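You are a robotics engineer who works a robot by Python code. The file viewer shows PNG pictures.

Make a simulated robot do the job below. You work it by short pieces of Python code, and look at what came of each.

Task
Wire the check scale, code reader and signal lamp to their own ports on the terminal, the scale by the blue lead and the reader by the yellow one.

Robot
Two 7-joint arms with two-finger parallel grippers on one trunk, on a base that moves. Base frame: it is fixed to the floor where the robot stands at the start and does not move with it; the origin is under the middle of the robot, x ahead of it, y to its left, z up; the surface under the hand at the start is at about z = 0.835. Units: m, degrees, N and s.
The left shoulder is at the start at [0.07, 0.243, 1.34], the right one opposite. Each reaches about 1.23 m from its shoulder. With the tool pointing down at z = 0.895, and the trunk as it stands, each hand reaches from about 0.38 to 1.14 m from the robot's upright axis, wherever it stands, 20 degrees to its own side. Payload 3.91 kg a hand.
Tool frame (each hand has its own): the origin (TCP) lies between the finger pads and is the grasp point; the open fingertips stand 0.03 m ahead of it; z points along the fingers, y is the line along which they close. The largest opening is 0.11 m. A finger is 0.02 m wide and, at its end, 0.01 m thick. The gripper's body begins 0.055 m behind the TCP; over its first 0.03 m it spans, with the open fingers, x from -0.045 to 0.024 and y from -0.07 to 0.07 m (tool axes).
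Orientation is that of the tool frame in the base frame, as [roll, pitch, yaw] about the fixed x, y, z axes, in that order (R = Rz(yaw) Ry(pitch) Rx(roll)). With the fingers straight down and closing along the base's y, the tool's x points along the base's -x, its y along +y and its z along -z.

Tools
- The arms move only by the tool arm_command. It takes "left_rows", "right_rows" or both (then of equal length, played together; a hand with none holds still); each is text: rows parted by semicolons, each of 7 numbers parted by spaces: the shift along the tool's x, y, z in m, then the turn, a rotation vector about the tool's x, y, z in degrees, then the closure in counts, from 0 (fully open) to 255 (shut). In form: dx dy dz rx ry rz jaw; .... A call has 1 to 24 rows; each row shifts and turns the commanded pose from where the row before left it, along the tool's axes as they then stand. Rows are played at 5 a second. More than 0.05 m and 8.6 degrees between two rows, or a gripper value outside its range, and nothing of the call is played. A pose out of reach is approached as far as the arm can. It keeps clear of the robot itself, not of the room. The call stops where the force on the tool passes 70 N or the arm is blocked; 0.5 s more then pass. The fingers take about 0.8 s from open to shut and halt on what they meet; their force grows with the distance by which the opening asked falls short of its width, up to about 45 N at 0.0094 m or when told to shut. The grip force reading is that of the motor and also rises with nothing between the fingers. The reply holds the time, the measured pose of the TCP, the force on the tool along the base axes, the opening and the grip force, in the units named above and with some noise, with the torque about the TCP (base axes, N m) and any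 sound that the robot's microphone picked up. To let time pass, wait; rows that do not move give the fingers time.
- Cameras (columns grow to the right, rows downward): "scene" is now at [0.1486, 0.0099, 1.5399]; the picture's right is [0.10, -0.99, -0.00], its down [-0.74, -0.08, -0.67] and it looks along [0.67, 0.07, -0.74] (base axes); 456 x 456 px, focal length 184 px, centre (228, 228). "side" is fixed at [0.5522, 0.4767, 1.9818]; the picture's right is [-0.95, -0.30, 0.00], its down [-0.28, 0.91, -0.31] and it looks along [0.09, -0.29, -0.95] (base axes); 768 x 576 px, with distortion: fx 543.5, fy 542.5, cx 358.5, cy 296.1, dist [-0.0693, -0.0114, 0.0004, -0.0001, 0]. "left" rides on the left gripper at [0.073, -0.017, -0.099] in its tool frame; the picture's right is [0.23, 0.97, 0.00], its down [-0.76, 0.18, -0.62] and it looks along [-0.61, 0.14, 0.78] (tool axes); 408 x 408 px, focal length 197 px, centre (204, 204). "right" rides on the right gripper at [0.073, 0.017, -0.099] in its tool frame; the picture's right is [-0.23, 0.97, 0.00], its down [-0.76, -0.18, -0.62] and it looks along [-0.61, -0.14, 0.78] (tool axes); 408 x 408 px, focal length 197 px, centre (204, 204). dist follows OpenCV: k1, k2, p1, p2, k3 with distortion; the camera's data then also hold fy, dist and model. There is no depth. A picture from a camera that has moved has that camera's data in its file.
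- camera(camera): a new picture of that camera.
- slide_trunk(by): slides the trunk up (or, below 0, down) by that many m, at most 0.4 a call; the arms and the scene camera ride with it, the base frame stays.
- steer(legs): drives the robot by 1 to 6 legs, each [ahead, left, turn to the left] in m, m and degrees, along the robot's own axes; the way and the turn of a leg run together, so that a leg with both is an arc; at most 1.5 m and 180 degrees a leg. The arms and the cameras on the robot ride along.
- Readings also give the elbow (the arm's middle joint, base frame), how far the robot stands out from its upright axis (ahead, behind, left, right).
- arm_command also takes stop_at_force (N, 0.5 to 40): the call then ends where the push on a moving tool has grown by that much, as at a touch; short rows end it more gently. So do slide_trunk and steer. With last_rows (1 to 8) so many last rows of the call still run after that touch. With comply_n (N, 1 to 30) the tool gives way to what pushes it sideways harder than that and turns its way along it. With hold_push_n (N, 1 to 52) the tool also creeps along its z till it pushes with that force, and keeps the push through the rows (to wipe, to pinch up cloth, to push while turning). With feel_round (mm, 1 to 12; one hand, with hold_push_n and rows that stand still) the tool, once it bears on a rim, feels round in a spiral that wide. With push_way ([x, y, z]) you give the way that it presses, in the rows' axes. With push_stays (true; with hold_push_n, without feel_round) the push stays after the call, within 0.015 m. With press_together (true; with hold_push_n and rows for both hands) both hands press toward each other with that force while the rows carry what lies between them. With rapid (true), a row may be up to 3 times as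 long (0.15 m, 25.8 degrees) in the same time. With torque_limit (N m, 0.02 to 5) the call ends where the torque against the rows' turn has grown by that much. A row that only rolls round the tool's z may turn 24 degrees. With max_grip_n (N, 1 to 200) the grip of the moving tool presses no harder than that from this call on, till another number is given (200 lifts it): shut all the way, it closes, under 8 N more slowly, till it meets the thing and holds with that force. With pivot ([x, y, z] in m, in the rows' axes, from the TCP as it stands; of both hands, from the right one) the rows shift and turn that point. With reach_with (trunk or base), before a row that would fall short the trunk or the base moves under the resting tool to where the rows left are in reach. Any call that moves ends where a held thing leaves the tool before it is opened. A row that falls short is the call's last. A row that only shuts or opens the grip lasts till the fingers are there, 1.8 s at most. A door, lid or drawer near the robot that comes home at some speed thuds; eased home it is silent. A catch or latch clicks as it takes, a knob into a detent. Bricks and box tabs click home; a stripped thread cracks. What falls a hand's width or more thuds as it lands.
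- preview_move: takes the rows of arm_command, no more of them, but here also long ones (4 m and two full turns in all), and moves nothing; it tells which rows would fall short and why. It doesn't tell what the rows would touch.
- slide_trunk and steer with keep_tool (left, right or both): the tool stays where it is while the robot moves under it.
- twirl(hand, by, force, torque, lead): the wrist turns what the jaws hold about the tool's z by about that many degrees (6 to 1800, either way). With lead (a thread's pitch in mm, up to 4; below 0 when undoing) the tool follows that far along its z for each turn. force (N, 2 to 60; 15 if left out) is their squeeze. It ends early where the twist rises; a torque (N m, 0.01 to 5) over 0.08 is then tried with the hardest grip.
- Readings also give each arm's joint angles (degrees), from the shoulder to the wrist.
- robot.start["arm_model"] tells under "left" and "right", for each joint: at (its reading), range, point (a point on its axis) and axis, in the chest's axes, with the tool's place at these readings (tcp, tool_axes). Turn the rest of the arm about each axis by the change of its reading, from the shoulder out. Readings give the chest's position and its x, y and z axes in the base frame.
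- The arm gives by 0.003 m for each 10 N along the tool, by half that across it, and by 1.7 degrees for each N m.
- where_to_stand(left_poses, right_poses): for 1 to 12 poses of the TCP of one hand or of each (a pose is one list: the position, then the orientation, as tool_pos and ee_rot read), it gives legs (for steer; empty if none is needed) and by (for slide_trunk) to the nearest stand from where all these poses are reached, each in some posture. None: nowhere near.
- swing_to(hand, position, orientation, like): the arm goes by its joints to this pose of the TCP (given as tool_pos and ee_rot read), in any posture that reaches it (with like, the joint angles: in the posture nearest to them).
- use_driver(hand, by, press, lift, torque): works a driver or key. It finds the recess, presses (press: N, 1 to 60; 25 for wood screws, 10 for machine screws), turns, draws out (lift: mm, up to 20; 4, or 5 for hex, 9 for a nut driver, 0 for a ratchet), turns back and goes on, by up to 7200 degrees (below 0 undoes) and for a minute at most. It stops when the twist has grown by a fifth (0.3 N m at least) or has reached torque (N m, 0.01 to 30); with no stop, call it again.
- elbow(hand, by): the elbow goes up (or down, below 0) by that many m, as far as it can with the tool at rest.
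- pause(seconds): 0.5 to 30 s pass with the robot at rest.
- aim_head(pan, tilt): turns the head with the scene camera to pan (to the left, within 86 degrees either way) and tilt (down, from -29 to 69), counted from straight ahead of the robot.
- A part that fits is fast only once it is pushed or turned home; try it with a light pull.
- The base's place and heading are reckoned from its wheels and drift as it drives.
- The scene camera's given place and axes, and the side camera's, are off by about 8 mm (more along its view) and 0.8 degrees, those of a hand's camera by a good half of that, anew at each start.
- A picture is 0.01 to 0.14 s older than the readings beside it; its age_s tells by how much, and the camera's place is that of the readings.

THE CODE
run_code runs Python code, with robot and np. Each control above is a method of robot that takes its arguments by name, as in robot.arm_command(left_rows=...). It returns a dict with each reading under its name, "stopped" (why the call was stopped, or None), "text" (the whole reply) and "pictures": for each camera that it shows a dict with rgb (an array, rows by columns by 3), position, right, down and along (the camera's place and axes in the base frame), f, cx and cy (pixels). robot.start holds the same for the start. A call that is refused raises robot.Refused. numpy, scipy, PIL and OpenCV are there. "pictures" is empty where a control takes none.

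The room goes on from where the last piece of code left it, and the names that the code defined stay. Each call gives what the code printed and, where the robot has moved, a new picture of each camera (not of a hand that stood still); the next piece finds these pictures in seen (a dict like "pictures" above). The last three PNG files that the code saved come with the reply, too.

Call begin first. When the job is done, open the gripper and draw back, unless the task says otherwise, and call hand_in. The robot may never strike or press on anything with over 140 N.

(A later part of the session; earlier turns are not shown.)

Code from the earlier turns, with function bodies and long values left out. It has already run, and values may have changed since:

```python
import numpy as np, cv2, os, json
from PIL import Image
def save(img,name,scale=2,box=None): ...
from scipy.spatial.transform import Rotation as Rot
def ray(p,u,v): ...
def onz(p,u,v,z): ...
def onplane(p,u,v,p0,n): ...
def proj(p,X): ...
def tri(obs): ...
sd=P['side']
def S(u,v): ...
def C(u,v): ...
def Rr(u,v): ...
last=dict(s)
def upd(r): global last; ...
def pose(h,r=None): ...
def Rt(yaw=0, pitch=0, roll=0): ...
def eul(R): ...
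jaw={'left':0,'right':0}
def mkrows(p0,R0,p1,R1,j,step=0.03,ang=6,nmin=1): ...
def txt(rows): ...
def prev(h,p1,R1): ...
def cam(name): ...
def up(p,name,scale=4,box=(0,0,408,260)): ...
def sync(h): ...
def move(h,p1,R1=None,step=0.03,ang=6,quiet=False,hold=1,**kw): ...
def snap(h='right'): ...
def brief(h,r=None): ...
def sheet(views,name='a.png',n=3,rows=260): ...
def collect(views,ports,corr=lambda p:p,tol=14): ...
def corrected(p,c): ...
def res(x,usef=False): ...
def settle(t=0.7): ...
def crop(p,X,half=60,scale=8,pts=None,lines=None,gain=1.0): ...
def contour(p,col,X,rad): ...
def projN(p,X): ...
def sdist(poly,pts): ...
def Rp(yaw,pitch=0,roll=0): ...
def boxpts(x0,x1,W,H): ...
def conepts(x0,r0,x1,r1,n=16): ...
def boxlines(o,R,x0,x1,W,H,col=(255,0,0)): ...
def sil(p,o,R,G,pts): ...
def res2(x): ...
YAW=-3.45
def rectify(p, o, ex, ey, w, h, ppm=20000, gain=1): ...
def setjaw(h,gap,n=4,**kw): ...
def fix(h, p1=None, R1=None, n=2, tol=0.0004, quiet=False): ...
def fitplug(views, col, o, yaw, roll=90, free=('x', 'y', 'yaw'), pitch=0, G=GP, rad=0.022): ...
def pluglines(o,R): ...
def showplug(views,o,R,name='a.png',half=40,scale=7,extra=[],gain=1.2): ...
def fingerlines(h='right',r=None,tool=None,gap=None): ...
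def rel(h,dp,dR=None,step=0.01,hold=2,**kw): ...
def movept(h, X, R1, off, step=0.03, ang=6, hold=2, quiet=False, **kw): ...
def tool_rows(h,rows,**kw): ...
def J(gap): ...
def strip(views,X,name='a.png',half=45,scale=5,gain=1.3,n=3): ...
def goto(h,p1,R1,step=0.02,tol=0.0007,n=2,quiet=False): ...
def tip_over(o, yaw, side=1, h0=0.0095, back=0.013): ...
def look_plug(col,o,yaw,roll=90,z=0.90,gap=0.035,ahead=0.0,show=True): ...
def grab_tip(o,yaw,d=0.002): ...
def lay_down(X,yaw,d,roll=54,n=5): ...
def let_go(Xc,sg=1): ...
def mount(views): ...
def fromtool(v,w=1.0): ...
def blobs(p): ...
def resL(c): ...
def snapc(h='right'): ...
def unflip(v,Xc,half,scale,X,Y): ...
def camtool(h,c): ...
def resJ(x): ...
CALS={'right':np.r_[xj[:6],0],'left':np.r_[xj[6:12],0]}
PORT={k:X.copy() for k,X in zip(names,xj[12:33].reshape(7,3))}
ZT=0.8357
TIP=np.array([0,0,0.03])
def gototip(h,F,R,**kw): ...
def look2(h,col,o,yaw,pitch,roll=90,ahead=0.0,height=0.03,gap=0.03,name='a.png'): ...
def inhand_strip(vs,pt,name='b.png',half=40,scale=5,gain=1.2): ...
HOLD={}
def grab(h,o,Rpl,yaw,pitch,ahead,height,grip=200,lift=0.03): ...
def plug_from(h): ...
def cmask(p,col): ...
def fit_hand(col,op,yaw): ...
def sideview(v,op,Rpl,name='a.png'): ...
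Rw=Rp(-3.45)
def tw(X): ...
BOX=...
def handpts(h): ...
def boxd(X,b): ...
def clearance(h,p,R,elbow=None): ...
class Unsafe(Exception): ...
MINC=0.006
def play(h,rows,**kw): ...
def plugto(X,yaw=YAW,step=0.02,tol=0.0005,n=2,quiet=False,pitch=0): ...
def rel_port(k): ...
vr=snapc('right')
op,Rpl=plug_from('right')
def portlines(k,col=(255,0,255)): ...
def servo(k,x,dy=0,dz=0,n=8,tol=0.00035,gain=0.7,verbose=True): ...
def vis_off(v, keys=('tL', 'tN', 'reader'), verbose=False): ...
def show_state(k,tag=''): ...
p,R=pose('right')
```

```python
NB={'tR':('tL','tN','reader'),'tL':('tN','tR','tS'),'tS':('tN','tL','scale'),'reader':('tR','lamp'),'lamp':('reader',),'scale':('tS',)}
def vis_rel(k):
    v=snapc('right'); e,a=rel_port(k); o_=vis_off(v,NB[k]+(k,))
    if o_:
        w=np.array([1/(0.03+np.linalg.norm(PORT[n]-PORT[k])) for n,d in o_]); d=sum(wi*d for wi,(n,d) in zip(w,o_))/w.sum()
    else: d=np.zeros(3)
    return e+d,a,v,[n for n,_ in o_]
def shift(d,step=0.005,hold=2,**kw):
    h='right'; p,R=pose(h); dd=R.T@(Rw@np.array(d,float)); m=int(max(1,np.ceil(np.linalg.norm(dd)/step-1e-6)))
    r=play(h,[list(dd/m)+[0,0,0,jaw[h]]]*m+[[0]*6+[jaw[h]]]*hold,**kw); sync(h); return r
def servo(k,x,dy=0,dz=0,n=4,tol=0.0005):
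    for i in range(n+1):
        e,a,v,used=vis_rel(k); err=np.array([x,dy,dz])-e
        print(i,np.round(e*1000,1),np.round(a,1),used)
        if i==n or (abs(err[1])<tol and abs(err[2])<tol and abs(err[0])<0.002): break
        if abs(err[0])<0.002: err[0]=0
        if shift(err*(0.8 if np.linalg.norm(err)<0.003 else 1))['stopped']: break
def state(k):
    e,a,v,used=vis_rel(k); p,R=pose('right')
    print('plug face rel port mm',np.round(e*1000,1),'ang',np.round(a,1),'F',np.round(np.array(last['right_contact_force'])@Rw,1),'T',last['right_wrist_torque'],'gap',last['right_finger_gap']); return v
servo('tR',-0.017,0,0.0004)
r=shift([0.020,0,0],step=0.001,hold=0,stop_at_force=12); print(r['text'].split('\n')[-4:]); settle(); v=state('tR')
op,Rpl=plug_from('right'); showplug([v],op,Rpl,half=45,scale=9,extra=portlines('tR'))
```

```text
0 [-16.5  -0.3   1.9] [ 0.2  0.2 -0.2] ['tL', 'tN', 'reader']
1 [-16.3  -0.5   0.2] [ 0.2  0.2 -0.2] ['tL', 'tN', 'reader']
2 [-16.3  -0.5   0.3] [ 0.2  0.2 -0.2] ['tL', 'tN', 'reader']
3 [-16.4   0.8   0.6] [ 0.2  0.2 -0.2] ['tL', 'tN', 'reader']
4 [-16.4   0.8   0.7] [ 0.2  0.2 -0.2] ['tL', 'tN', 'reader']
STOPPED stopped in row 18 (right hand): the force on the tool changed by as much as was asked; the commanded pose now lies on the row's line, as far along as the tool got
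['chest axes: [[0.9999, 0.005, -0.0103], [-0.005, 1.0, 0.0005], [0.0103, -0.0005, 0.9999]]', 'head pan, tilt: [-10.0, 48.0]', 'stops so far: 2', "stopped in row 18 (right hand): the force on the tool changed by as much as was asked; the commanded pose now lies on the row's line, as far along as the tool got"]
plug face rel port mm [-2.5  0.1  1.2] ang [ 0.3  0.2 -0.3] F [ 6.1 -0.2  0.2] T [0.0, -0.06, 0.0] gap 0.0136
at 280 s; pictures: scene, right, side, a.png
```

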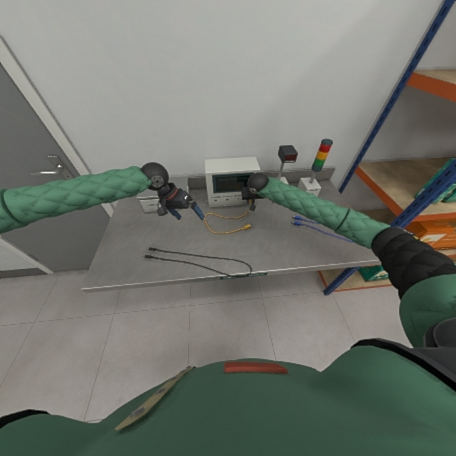

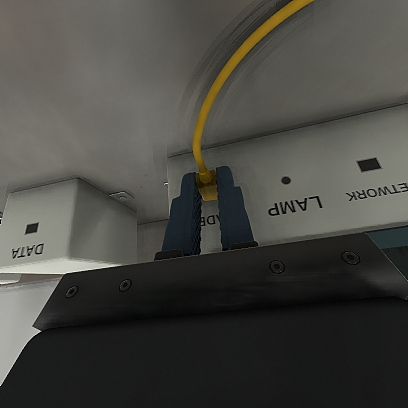

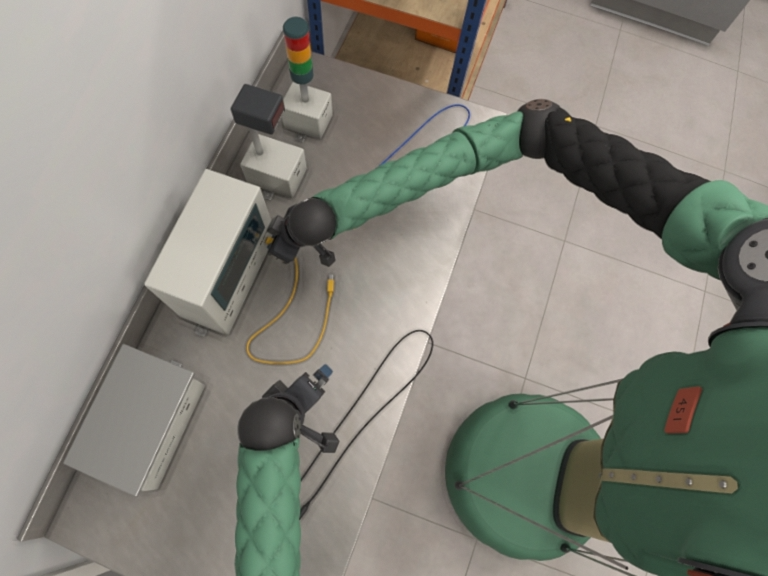

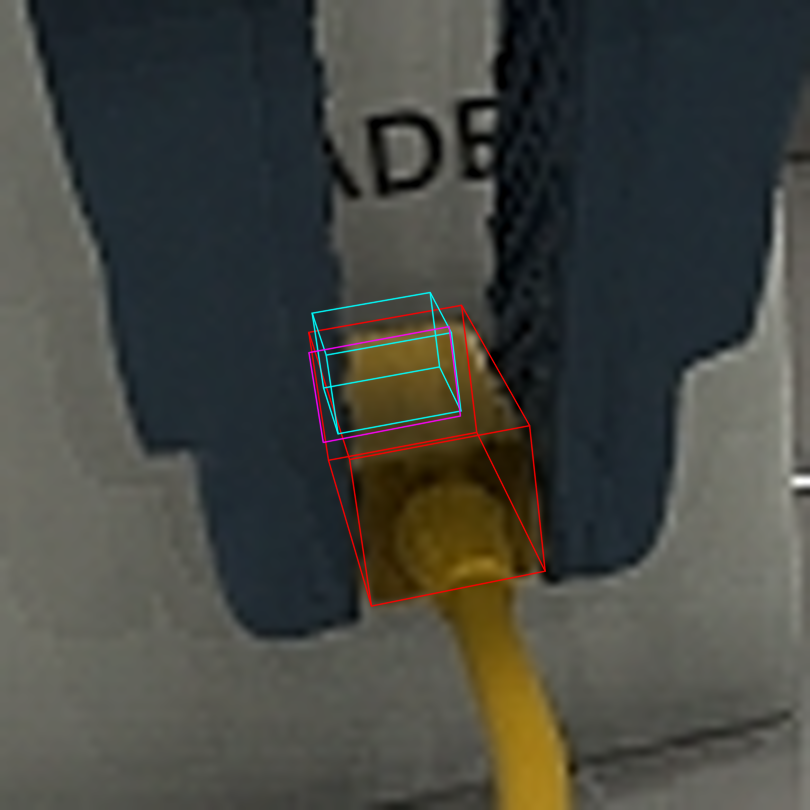

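```python
def extra(r):
    keys=('t:','left_','right_','trunk','robot x','stands','chest','head pan','stops so','right joints','left joints')
    return [l for l in r['text'].split('\n') if not l.startswith(keys)]
print(extra(r))
def xdepth(k):
    # depth from scale of the neighbouring ports is weak; report reading
    return rel_port(k)[0][0]
for i in range(9):
    r=shift([0.001,0,0],hold=3); F=np.array(r['right_contact_force'])@Rw
    print(i,np.round(rel_port('tR')[0]*1000,1),np.round(F,1),r['right_wrist_torque'],extra(r))
    if F[0]<-24 or r['stopped']: break
v=state('tR')
```

```text
["stopped in row 18 (right hand): the force on the tool changed by as much as was asked; the commanded pose now lies on the row's line, as far along as the tool got"]
0 [-2.5 -0.6  1.1] [ 3.   0.3 -0.1] [0.0, -0.08, 0.01] []
1 [-2.4 -0.5  1.1] [-0.7  1.2  0.1] [0.0, 0.07, 0.0] []
2 [-2.5 -0.5  1.1] [-6.7  1.9  0.2] [0.06, 0.14, 0.06] []
3 [-2.1 -0.7  1.1] [-8.   0.8  0. ] [0.01, 0.21, 0.01] []
4 [-1.2 -0.6 -1.2] [-8.2 -0.1 -0.2] [0.0, 0.21, 0.01] ['heard: snap']
5 [-0.1  0.5  0.5] [-9.2 -0.2  2.3] [0.0, 0.12, 0.01] []
6 [-0.2  0.5  0.6] [-8.7  0.1  0.5] [0.03, 0.21, -0.01] []
7 [-0.1  0.4  0.6] [-12.   -0.1  -0.2] [0.02, 0.24, 0.05] []
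8 [-0.   0.4  0.7] [-16.6  -0.6  -0.8] [0.0, 0.31, 0.03] []
plug face rel port mm [-0.  -0.   1.1] ang [ 0.2  0.8 -0.1] F [-16.6  -0.6  -0.8] T [0.0, 0.31, 0.03] gap 0.0136
at 288 s; pictures: scene, side
```

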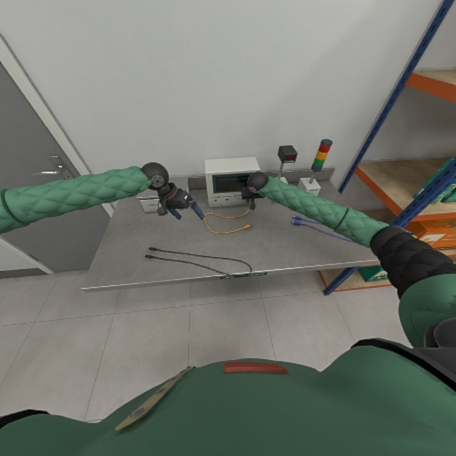

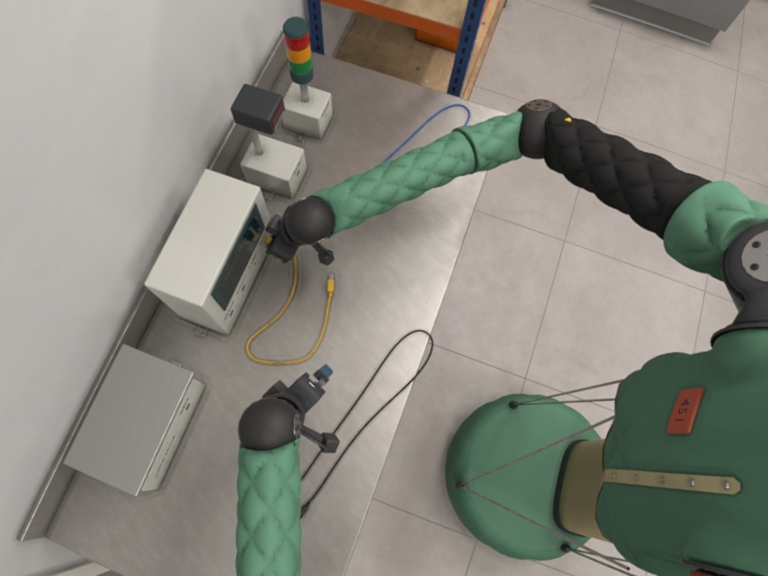

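```python
def play(h,rows,**kw):
    for i in range(0,len(rows),8 if not kw else 24):
        part=rows[i:i+(8 if not kw else 24)]
        p,R=pose(h); c0=clearance(h,p,R,last[h+'_elbow'])
        for w in part:
            p=p+R@np.array(w[:3]); R=R@Rot.from_rotvec(np.radians(w[3:6])).as_matrix()
            c=clearance(h,p,R,last[h+'_elbow'])
            if c[0]<MINC and c[0]<c0[0]-0.0005: sync(h); raise Unsafe(str((h,c,p)))
        r=upd(robot.arm_command(**{h+'_rows':txt(part)},**kw))
        for l in extra(r): print('NOTE',l)
        if r['stopped']: break
    return r
def Fw(): return np.array(last['right_contact_force'])@Rw
def force_to(k,fx,n=8,tol=1.5):
    for i in range(n):
        F=Fw()
        if abs(F[0]-fx)<tol: break
        shift([np.clip((F[0]-fx)/5000,-0.0015,0.0015),0,0],hold=3); print('  ',np.round(rel_port(k)[0]*1000,1),np.round(Fw(),1))
def release(k,gap=0.028):
    setjaw('right',gap,n=4); brief('right'); sync('right'); p,R=pose('right')
    move('right',p-0.025*R[:,2]+[0,0,0.01],step=0.008,hold=2); settle(0.5)
    v=snapc('right'); return v
force_to('tR',5); state('tR'); force_to('tR',-3)
v=release('tR')
showplug([v],PORT['tR'],Rw,half=45,scale=9)
```

```text
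[-0.1  0.3  0.6] [-13.5   0.2   1.3]
   [-0.1  0.4  0.6] [-10.8   0.2   0.9]
   [-0.   0.3  0.6] [-3.3  2.2  0.2]
   [-0.1  0.3  0.5] [3.4 3.6 0.5]
   [-0.1  0.4  0.5] [ 4.1  0.  -0.4]
plug face rel port mm [-0.1 -0.1  1. ] ang [ 0.3  0.1 -0.1] F [ 4.1  0.  -0.4] T [0.04, -0.02, 0.07] gap 0.0136
   [-0.1  0.3  0.6] [ 0.2 -0.2  1.1]
   [-0.1  0.4  0.5] [-4.8  0.1 -0.4]
   [-0.1  0.4  0.6] [-3.8  0.8 -0.3]
r t 297.0 pos [0.8572, 0.0911, 0.9068] rot [179.8, 29.7, 176.4] F [-0.2, 0.7, -1.1] T [-0.02, -0.02, -0.02] gap 0.0278 grip 0.0 elb [ 0.39 -0.25  1.06] 
r t 298.5 pos [0.848, 0.0903, 0.9384] rot [179.8, 29.7, 176.4] F [0.9, -0.3, -0.4] T [-0.01, 0.0, 0.0] gap 0.0278 grip 0.0 elb [ 0.39 -0.25  1.07]
at 299 s; pictures: scene, right, side, a.png
```

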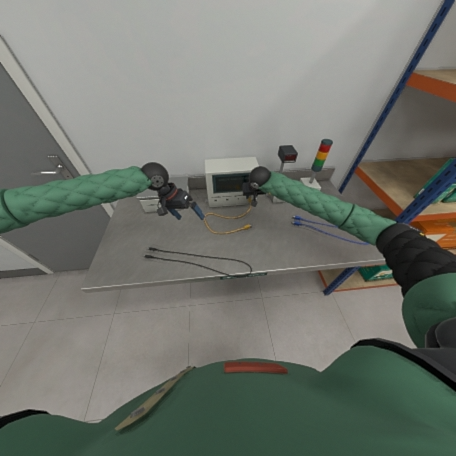

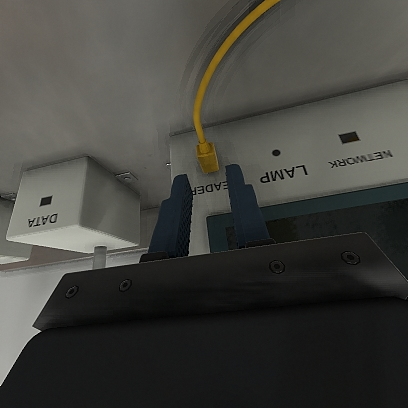

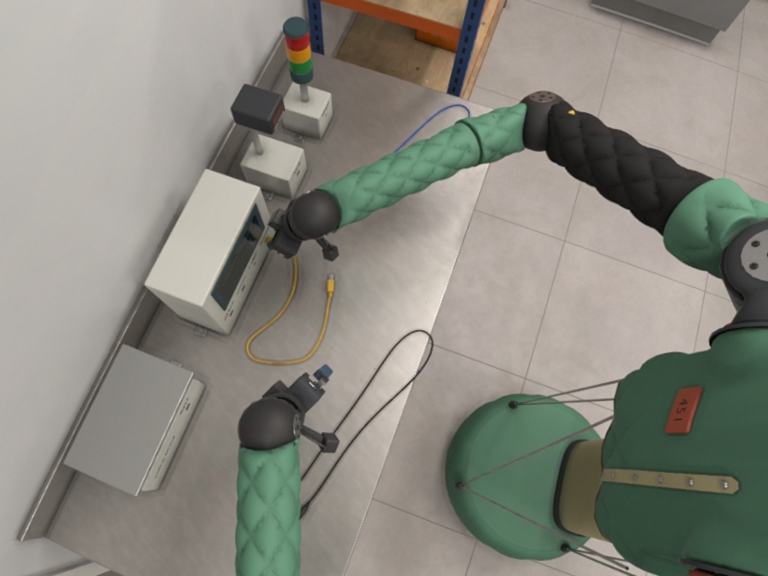

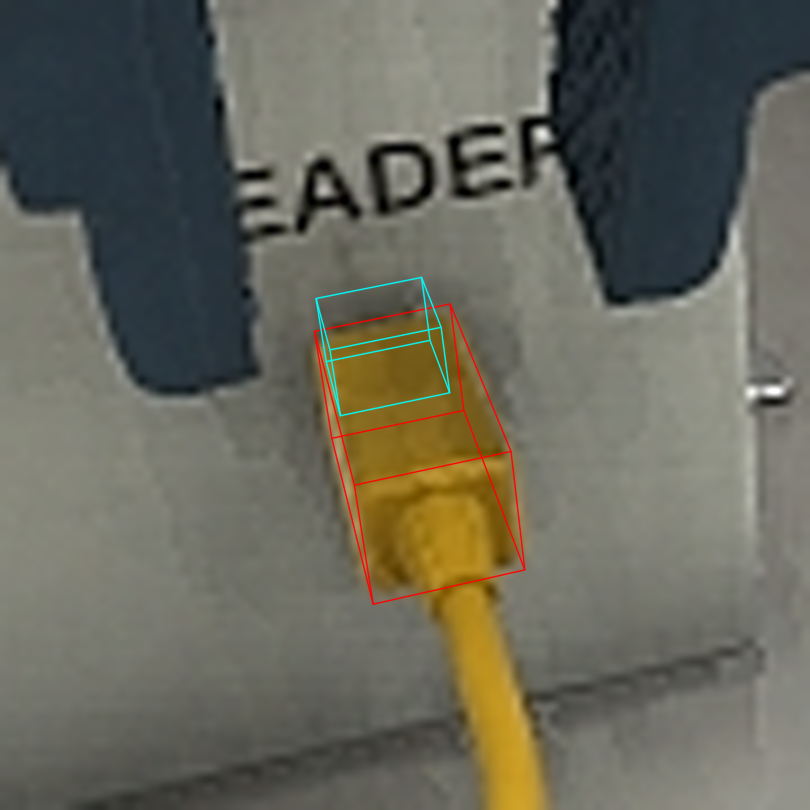

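```python
move('right',[0.76,0.07,0.96],Rt(-10,20),hold=0)
move('right',[0.745,0.09,0.94],Rt(-40,0),hold=2); settle(); v=snapc('right')
g=onz(sd,330,283,0.85); print(g)
ys,xs=np.nonzero(cmask(v,'y')>0.6); 
o,R,q=fitplug([v],'y',[0.733,0.125,ZT+0.0072],-80,rad=0.03)
o,R,q=fitplug([v],'y',o,q['yaw'])
showplug([v],o,R,name='b.png',half=50,scale=6)
```

```text
r t 300.4 pos [0.7609, 0.0704, 0.9595] rot [179.9, 20.3, 169.9] F [-0.3, 0.5, -1.3] T [-0.01, 0.0, 0.03] gap 0.0278 grip 0.0 elb [ 0.36 -0.29  1.09] 
r t 302.1 pos [0.7449, 0.0906, 0.9394] rot [179.9, -0.1, 140.2] F [0.3, -0.3, 1.0] T [-0.02, 0.02, 0.01] gap 0.0278 grip 0.0 elb [ 0.37 -0.25  1.05] 
[0.7304 0.1187 0.85  ]
plug [0.728  0.1232 0.8429] ypr [-73.7   0.   90. ] res 0.17 152
plug [0.728  0.1232 0.8429] ypr [-73.7   0.   90. ] res 0.17 129
at 303 s; pictures: scene, right, side, b.png
```

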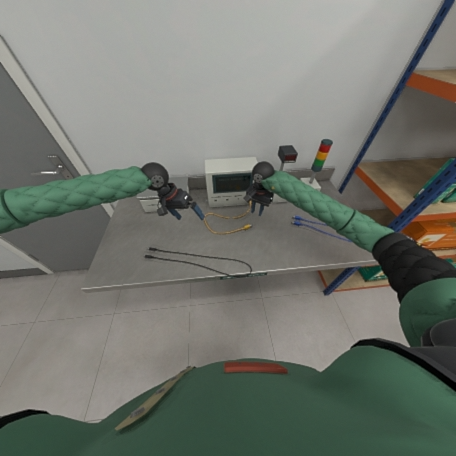

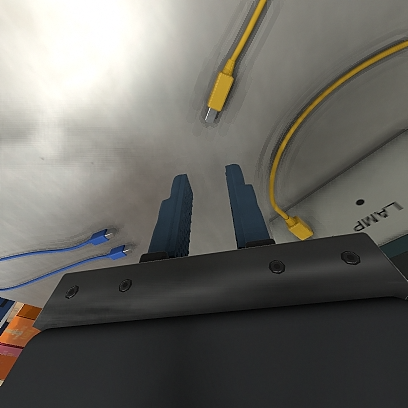

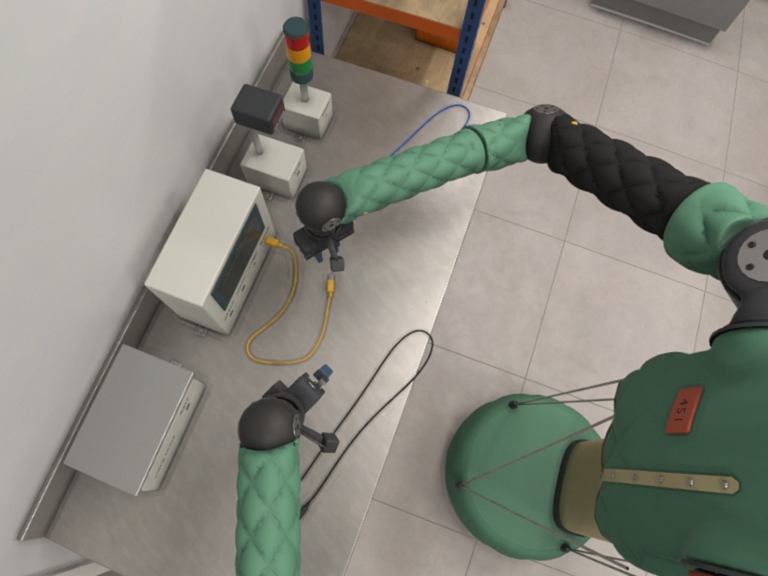

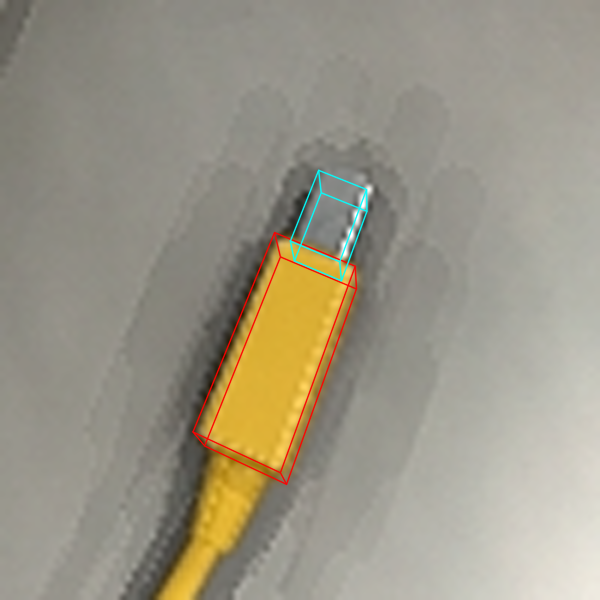

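```python
oy2=o.copy(); yw=q['yaw']
move('right',[0.68,-0.15,1.02],Rt(-10,25),hold=0)
sync('left'); setjaw('left',0.03,n=2)
move('left',[0.72,0.16,0.96],Rt(-70,-5),hold=0)
o,R,q,v=look2('left','y',oy2,yw,-10,ahead=0.012)
print(o-oy2)
if np.linalg.norm(o-oy2)<0.005:
    om=(o+oy2)/2; grab('left',om,R,(q['yaw']+2*yw)/3,-10,0.0125,0.0045)
```

```text
r t 306.3 pos [0.6817, -0.1494, 1.0183] rot [179.9, 24.9, 170.0] F [-0.2, -0.9, -0.7] T [0.0, -0.02, -0.01] gap 0.0278 grip 0.1 elb [ 0.18 -0.42  1.22] 
l t 310.2 pos [0.719, 0.1563, 0.9595] rot [-179.8, -5.1, 110.0] F [0.7, -0.2, -0.5] T [-0.03, 0.02, 0.01] gap 0.0301 grip 0.1 elb [0.6  0.62 1.26] 
l t 311.9 pos [0.7342, 0.1096, 0.8946] rot [-179.9, -9.7, 106.1] F [-0.4, -0.3, 0.6] T [0.02, -0.01, -0.01] gap 0.0301 grip 0.1 elb [0.6  0.55 1.23] 
plug [0.7283 0.123  0.8429] ypr [-72.8   0.   90. ] res 0.43 149
[78.4, 0.1, -102.7, 75.9, 81.7, -84.3, 3.9]
[ 0.0003 -0.0002  0.    ]
l t 317.5 pos [0.7338, 0.1072, 0.8709] rot [179.8, -10.3, 106.6] F [0.5, 0.0, 1.2] T [-0.01, 0.02, -0.03] gap 0.0301 grip 0.0 elb [0.59 0.54 1.21] 
l t 319.3 pos [0.7341, 0.1073, 0.8711] rot [179.9, -10.4, 106.6] F [-0.2, -1.1, 0.7] T [-0.01, -0.02, -0.02] gap 0.0067 grip 45.0 elb [0.59 0.54 1.21] 
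l t 320.6 pos [0.7335, 0.1062, 0.9008] rot [179.9, -10.4, 106.6] F [-0.1, -1.0, -1.1] T [-0.01, 0.02, 0.04] gap 0.0067 grip 45.2 elb [0.6  0.54 1.23]
at 321 s; pictures: scene, right, left, side, a.png, b.png
```

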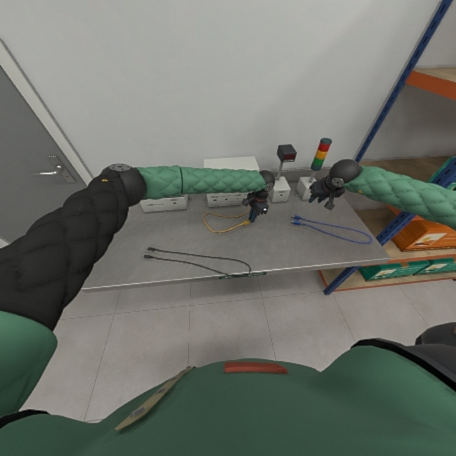

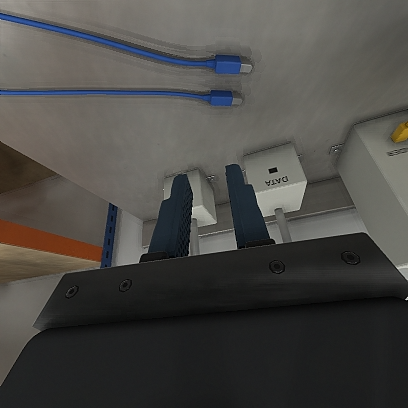

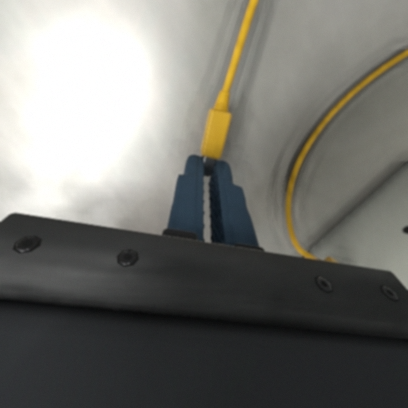

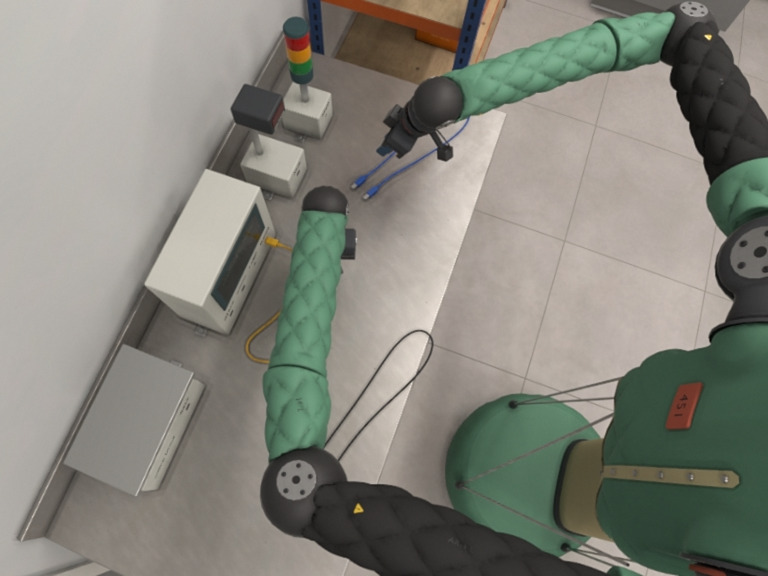

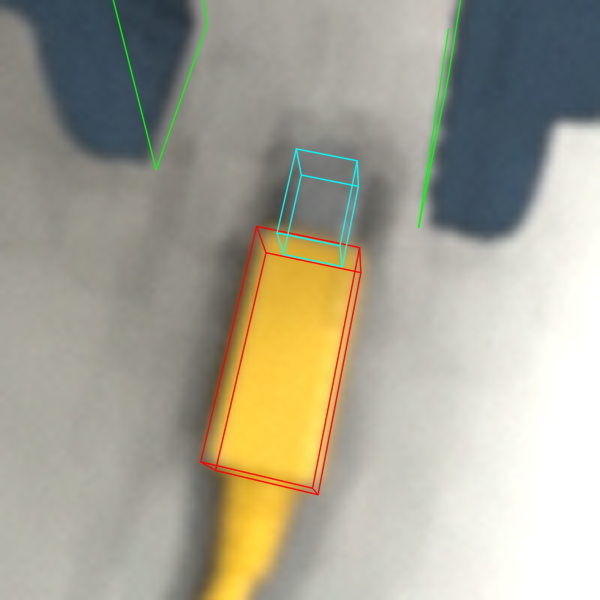

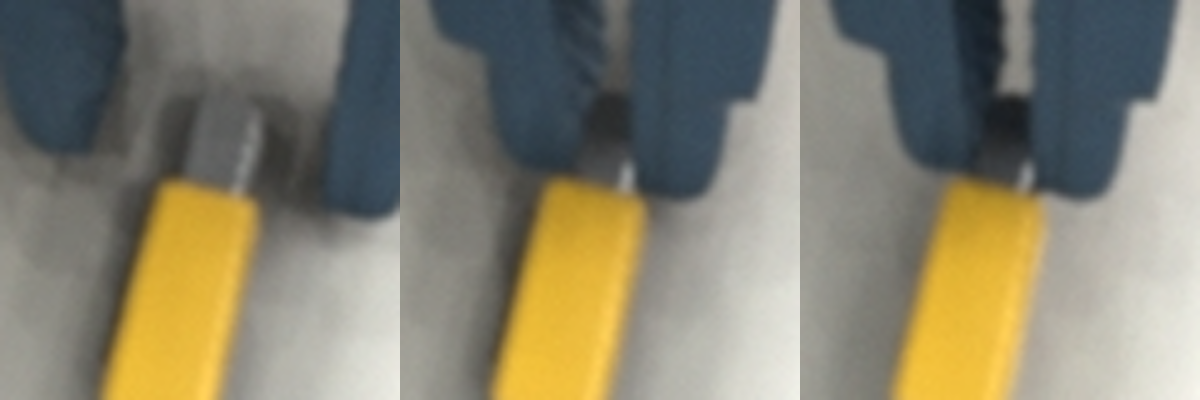

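```python
def present(HO,HY=-10,via=None):
    oh=HOLD['left'][0]; sync('left')
    op,Rpl=plug_from('left'); y0=np.degrees(np.arctan2(Rpl[1,0],Rpl[0,0]))
    mid=(op+HO)/2 if via is None else np.array(via); mid[2]=0.945
    movept('left',mid,Rt((y0+HY)/2,-10,-25),oh,hold=0,quiet=True)
    movept('left',HO,Rt(HY,-10,-60),oh,hold=0,quiet=True)
    if last['left_elbow'][2]<1.02: upd(robot.elbow(hand='left',by=0.12))
    movept('left',HO,Rt(HY,-10,-90),oh,hold=3)
    if last['left_elbow'][2]<1.0: upd(robot.elbow(hand='left',by=0.1)); brief('left')
    print(last['left_joint angles'],clearance('left',*pose('left'),last['left_elbow']))
def straddle(col):
    op,Rpl=plug_from('left'); yw=np.degrees(np.arctan2(Rpl[1,0],Rpl[0,0])); Ry=Rp(yw); Rg=Rt(yw,30)
    print('plug',op,Rot.from_matrix(Rpl).as_euler('xyz',degrees=True))
    setjaw('right',0.032,n=1); sync('right')
    move('right',op+Ry@[-0.05,-0.03,0.05]-Rg@TIP,Rg,hold=0,quiet=True)
    sync('right'); move('right',op+Ry@[-0.025,0,0.022]-Rg@TIP,Rg,hold=2,quiet=True); settle(0.5)
    vr=snapc('right'); o,_,_=fitplug([vr],col,op,yw,roll=0,free=('y','z'))
    dy=(o-op)@Ry[:,1]; print('dy',dy); dy=np.clip(dy,-0.004,0.004)
    sync('right'); move('right',op+Ry@[-0.0135,dy,-0.006]-Rg@TIP,Rg,step=0.006,hold=3); settle(0.5)
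    op,Rpl=plug_from('left'); vr=snapc('right'); vl=snapc('left'); o,_,_=fitplug([vr],col,op,yw,roll=0,free=('y','z'))
    p,R=pose('right'); print('plug in right tool',R.T@(op-p),R.T@(o-p))
    showplug([vr,vl],op,Rpl,half=50,scale=6,extra=fingerlines('right'))
    return (R.T@(o-p))[1]
present(np.array([0.70,0.07,0.965]))
dy=straddle('y')
```

```text
l t 327.0 pos [0.7191, 0.0948, 0.9643] rot [-90.0, 0.1, 160.3] F [0.1, 0.1, -0.3] T [0.01, 0.0, 0.02] gap 0.0067 grip 45.3 elb [0.44 0.65 0.96] 
l t 328.3 pos [0.7209, 0.0955, 0.9646] rot [-90.0, 0.1, 160.3] F [0.5, -0.2, -0.3] T [-0.01, 0.03, 0.0] gap 0.0067 grip 44.5 elb [0.52 0.7  1.06] 
[57.2, 16.2, -81.9, 78.4, 156.5, -48.4, -11.1] (0.0589, 'body', 'table')
plug [0.6998 0.0704 0.9646] [-0.1164 -0.0921 -9.3   ]
plug [0.6998 0.0695 0.9651] ypr [-9.3  0.   0. ] res 0.58 127
dy -0.0009234004250076492
r t 334.7 pos [0.6743, 0.0737, 0.9833] rot [-179.9, 30.1, 170.9] F [0.6, -0.5, -0.3] T [-0.02, 0.03, 0.02] gap 0.0315 grip 0.0 elb [ 0.3  -0.32  1.08] 
plug [0.6987 0.0705 0.9649] ypr [-9.3  0.   0. ] res 0.97 153
plug in right tool [-0.0121 -0.0007  0.0286] [-0.012   0.0006  0.0283]
at 335 s; pictures: scene, right, left, side, a.png
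```

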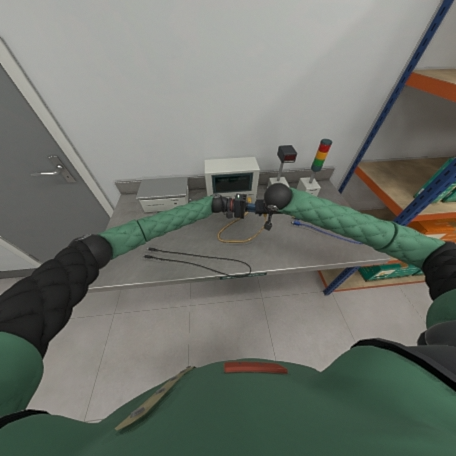

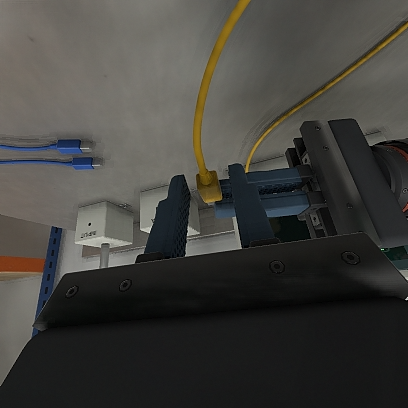

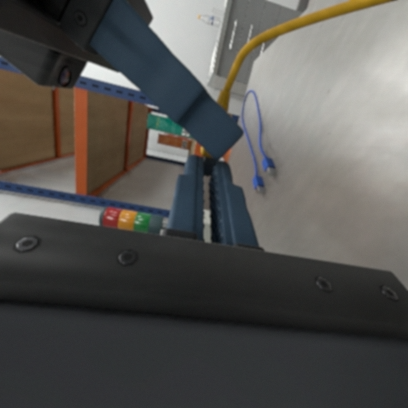

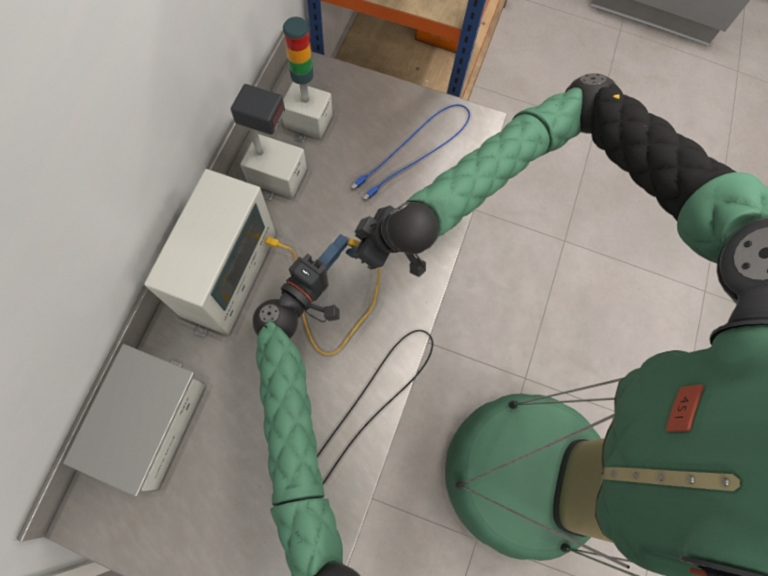

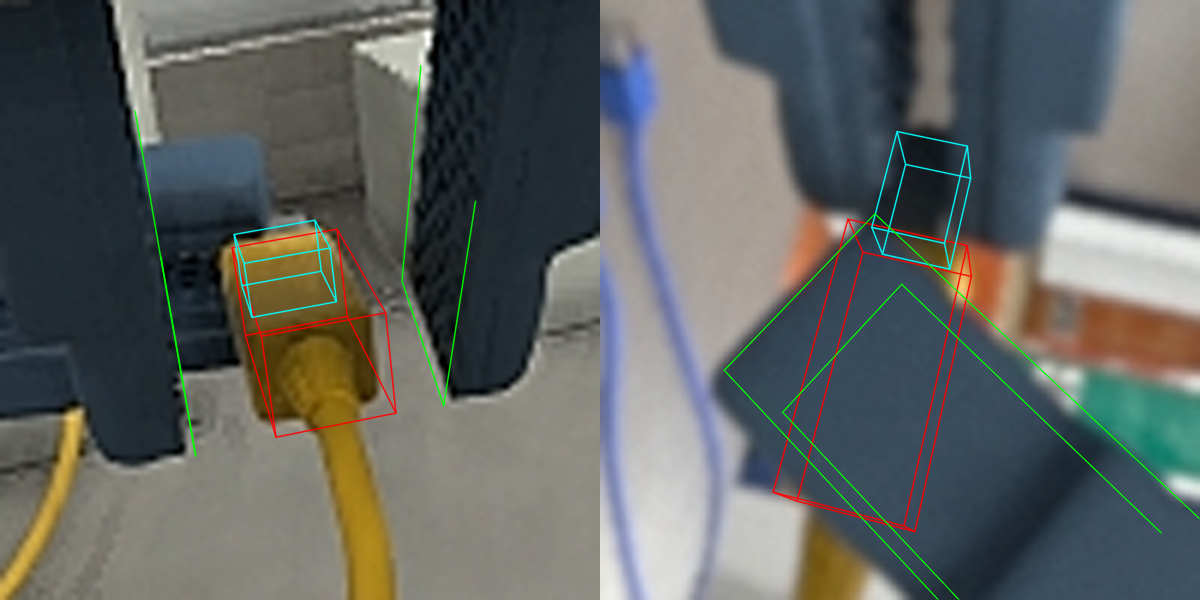

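```python
def take(dback=0.0,dy=0.0,dz=0.0):
    op,Rpl=plug_from('left'); p,R=pose('right')
    d=R.T@(Rpl@[-dback,dy,dz])
    if np.linalg.norm(d)>0.0005: play('right',[list(d)+[0,0,0,jaw['right']]]+[[0]*6+[jaw['right']]]*3)
    ohs=[]
    op,Rpl=plug_from('left'); p,R=pose('right'); ohs.append(R.T@(op-p))
    setjaw('right',0,n=6,max_grip_n=200); brief('right'); brief('left')
    if last['right_finger_gap']<0.012: print('BAD GRIP'); return
    op,Rpl=plug_from('left'); p,R=pose('right'); ohs.append(R.T@(op-p)); print(ohs)
    oh=np.mean(ohs,0); oh[1]=0
    HOLD['right']=(oh,Rt(0,30).T)
    setjaw('left',0.03,n=4)
    sync('left'); p,R=pose('left')
    move('left',p-0.025*R[:,2],step=0.01,quiet=True); settle(0.5)
    vr=snapc('right'); vl=snapc('left'); op,Rpl=plug_from('right')
    showplug([vr,vl],op,Rpl,half=40,scale=7,extra=fingerlines('right'))
    Image.fromarray(sideview(vl,op,Rpl)).save('b.png')
    return vr,vl
vr,vl=take(0.004,0.0005,0.001)
```

```text
r t 337.7 pos [0.6691, 0.0754, 0.9842] rot [180.0, 30.1, 170.9] F [0.1, -0.4, 0.1] T [0.01, -0.04, 0.0] gap 0.0139 grip 44.8 elb [ 0.3  -0.33  1.08] 
l t 337.7 pos [0.7198, 0.0942, 0.9647] rot [-90.0, 0.1, 160.3] F [0.6, 0.7, 0.5] T [0.04, -0.01, 0.01] gap 0.0067 grip 45.6 elb [0.51 0.7  1.06] 
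[array([-0.0168, -0.0014,  0.0318]), array([-0.0163, -0.0016,  0.032 ])]
at 341 s; pictures: scene, right, left, side, a.png, b.png
```

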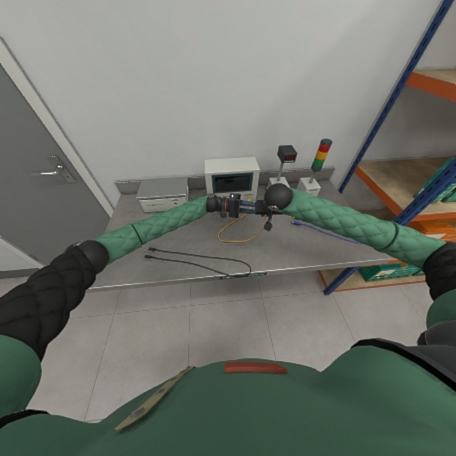

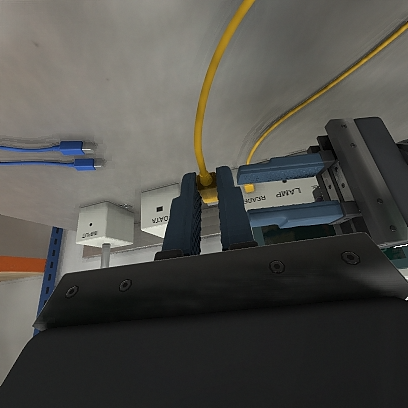

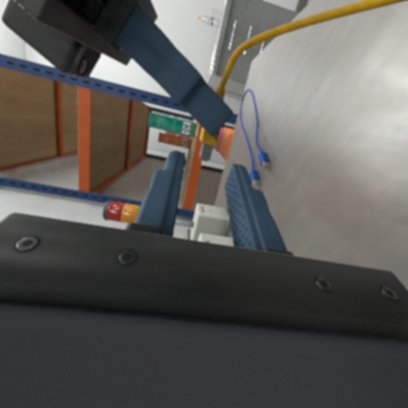

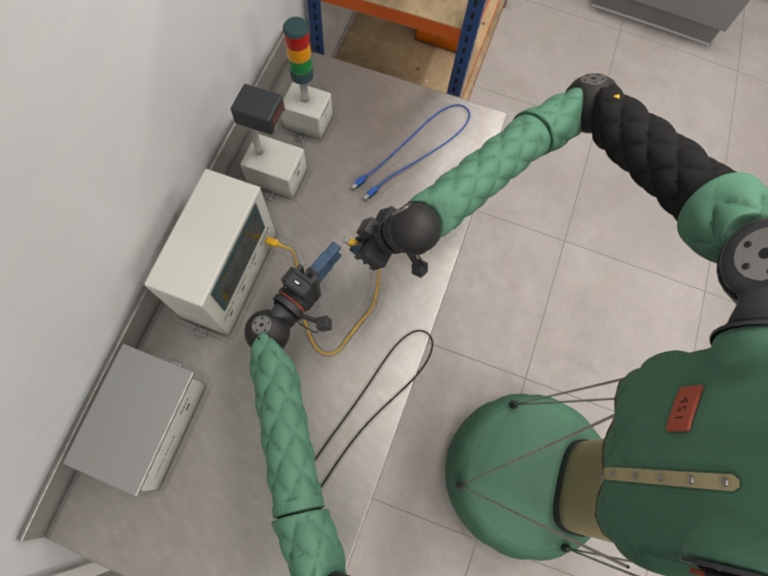

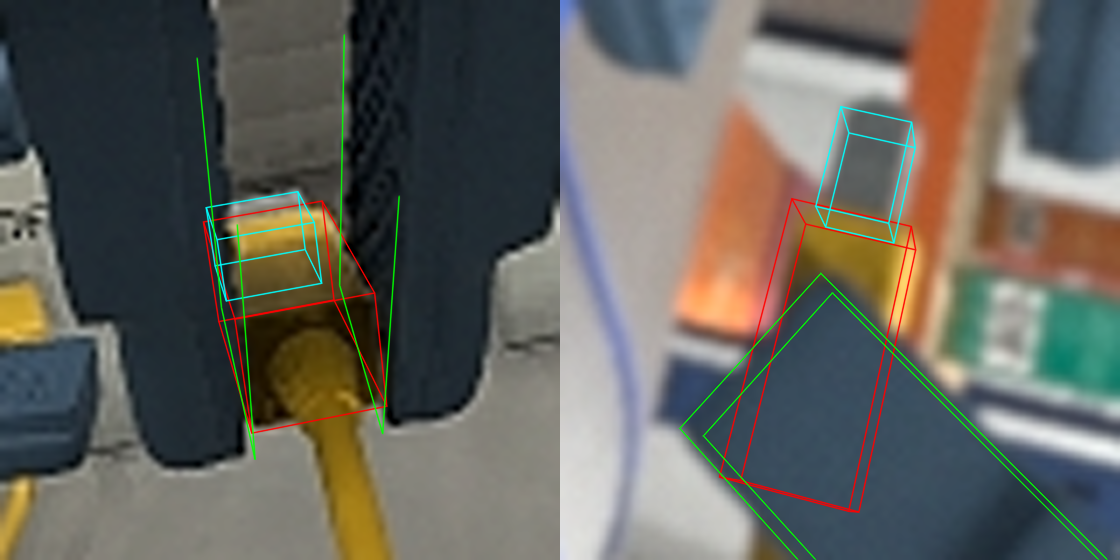

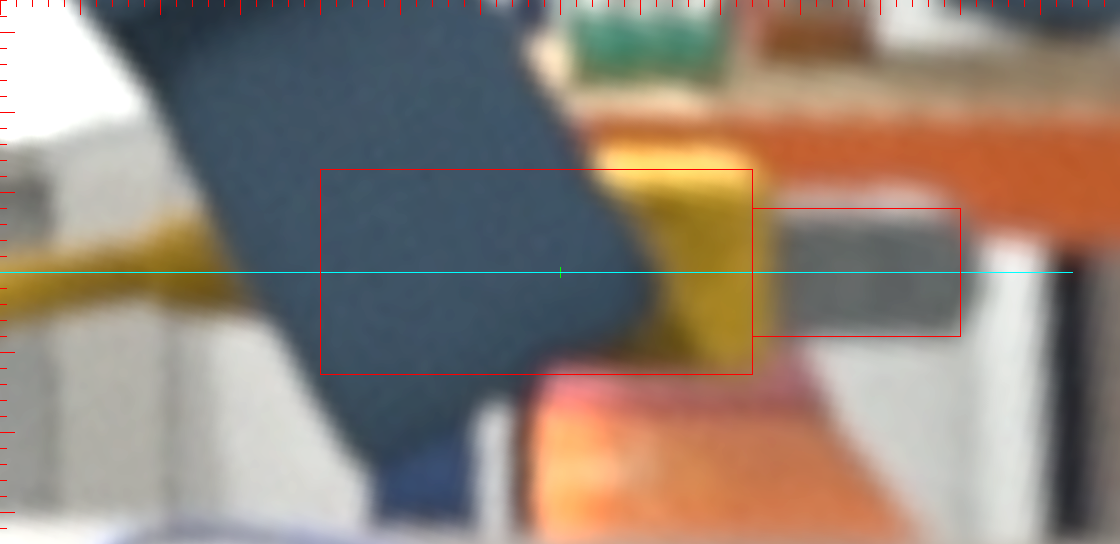

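```python
def park_left():
    sync('left'); p,R=pose('left')
    move('left',p+[-0.02,0.12,0.05],hold=0,quiet=True)
    move('left',[0.66,max(0.42,p[1]+0.3),1.03],Rt(-30,10,-20),hold=1)
def sight(k,dz=0.0005,x=-0.034,dy=0.0062):
    plugto(PORT[k]+Rw@[-0.06,dy,0.015],n=0,quiet=True)
    plugto(PORT[k]+Rw@[x,dy,dz],n=0,step=0.01); settle(0.5)
    v=snapc('right'); e,a=rel_port(k); o_=vis_off(v,NB[k]+(k,)); print(np.round(e*1000,1),np.round(a,1),[(n,np.round(d*1000,1)) for n,d in o_])
    op,Rpl=plug_from('right'); showplug([v],op,Rpl,half=45,scale=9,extra=portlines(k))
    return v,e,dict(o_)
park_left()
v,e,o_=sight('reader')
```

```text
l t 346.8 pos [0.6619, 0.4196, 1.0305] rot [-159.5, 9.6, 153.5] F [0.0, -0.2, -0.2] T [-0.02, -0.01, -0.01] gap 0.0308 grip 0.0 elb [0.46 0.95 1.27] 
r t 351.3 pos [0.8101, -0.0821, 0.9048] rot [-179.9, 29.7, 176.7] F [0.3, 0.8, 0.2] T [0.05, 0.01, 0.01] gap 0.0139 grip 44.7 elb [ 0.29 -0.35  1.1 ] 
[-35.6   5.   -1. ] [-0.1  0.3  0.1] [('lamp', array([-0. ,  0.7,  0.3]))]
at 352 s; pictures: scene, right, left, side, a.png
```

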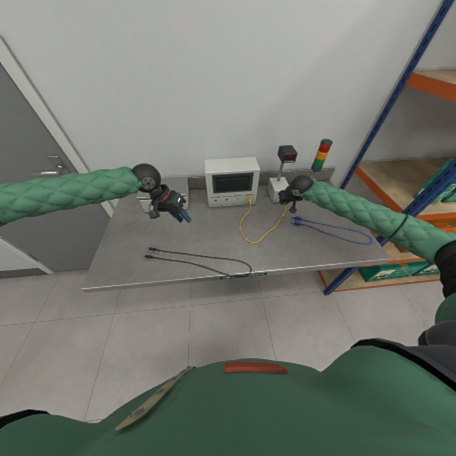

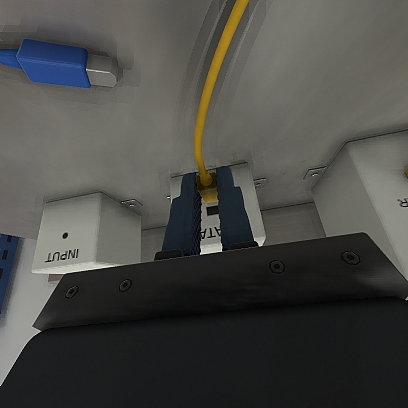

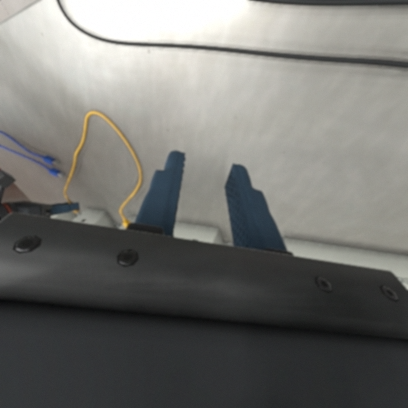

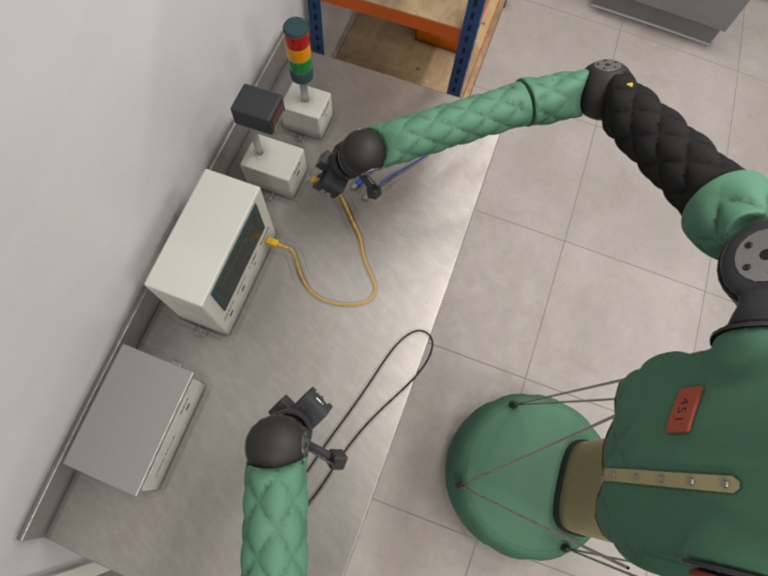

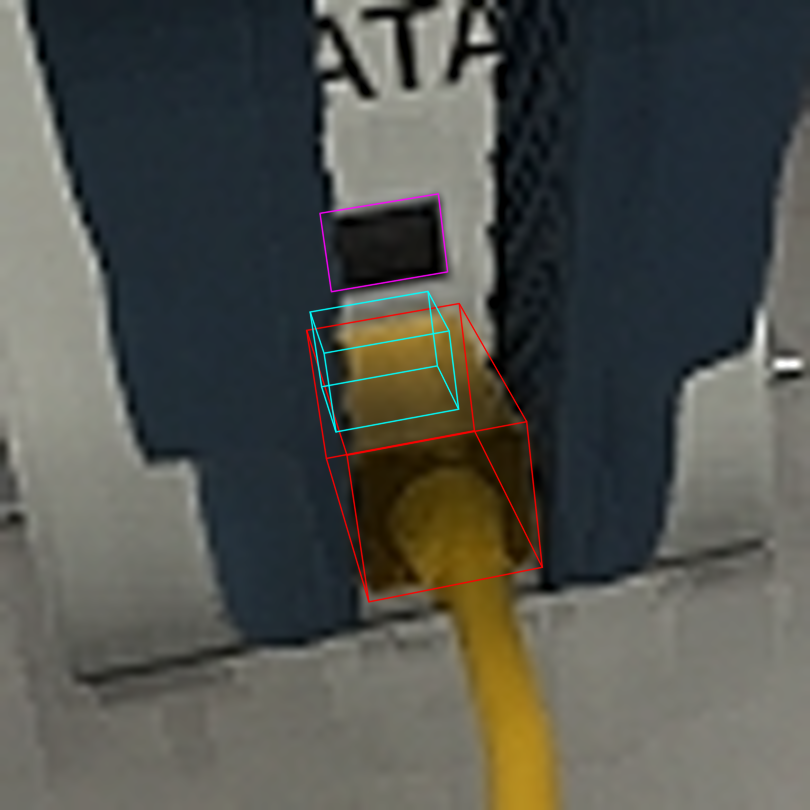

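```python
def push_home(k,fmax=17,first=0.020,xmin=-0.006):
    r=shift([first,0,0],step=0.001,hold=0,stop_at_force=12); settle(0.5); v=state(k)
    snapped=any('snap' in l or 'click' in l for l in extra(r))
    if rel_port(k)[0][0]<xmin: print('NOT IN'); return False
    for i in range(14):
        r=shift([0.001,0,0],hold=3); F=Fw()
        snapped|=any('snap' in l or 'click' in l for l in extra(r))
        print(i,np.round(rel_port(k)[0]*1000,1),np.round(F,1),r['right_wrist_torque'])
        if F[0]<-fmax or r['stopped']: break
    print('snapped',snapped); return snapped
shift([0.019,-0.0052,0.0012],hold=3); state('reader')
ok=push_home('reader')
v=state('reader'); op,Rpl=plug_from('right'); showplug([v],op,Rpl,half=45,scale=9,extra=portlines('reader'))
```

```text
plug face rel port mm [-16.7   0.2   1.3] ang [-0.1  0.3  0.1] F [-0.3  0.6 -0.5] T [-0.03, -0.03, -0.04] gap 0.0139
NOTE stopped in row 17 (right hand): the force on the tool changed by as much as was asked; the commanded pose now lies on the row's line, as far along as the tool got
plug face rel port mm [-3.8  2.3  0.3] ang [ 0.   0.4 -0.2] F [-0.7  1.5  0.1] T [0.02, 0.18, 0.08] gap 0.0139
0 [-3.7  0.6 -0.8] [-3.7  3.1  0.4] [0.08, 0.26, 0.1]
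1 [-3.7  0.6 -0.8] [-4.4  3.1  0.1] [0.05, 0.25, 0.13]
2 [-3.8  0.4 -0.8] [-5.8  3.4 -0.6] [0.08, 0.31, 0.1]
3 [-1.8 -0.8  0.8] [-9.9  2.3  0.5] [0.13, 0.38, 0.13]
NOTE heard: snap
4 [0.4 0.9 0.6] [-9.   0.5 -0.6] [0.02, 0.32, 0.07]
5 [0.9 0.9 0.6] [-9.7  2.8  0.2] [0.08, 0.35, 0.08]
6 [ 0.5 -0.4 -1.1] [-10.2   0.7   0.4] [0.1, 0.35, 0.04]
7 [ 0.7 -0.5 -0.9] [-14.5   2.   -0.3] [0.05, 0.43, 0.09]
8 [ 0.7 -0.4 -1.1] [-17.8   0.9  -0.7] [0.03, 0.45, 0.1]
snapped True
plug face rel port mm [0.7 0.1 0.1] ang [-0.1  1.   0.1] F [-17.8   0.9  -0.7] T [0.03, 0.45, 0.1] gap 0.0139
at 366 s; pictures: scene, right, side, a.png
```

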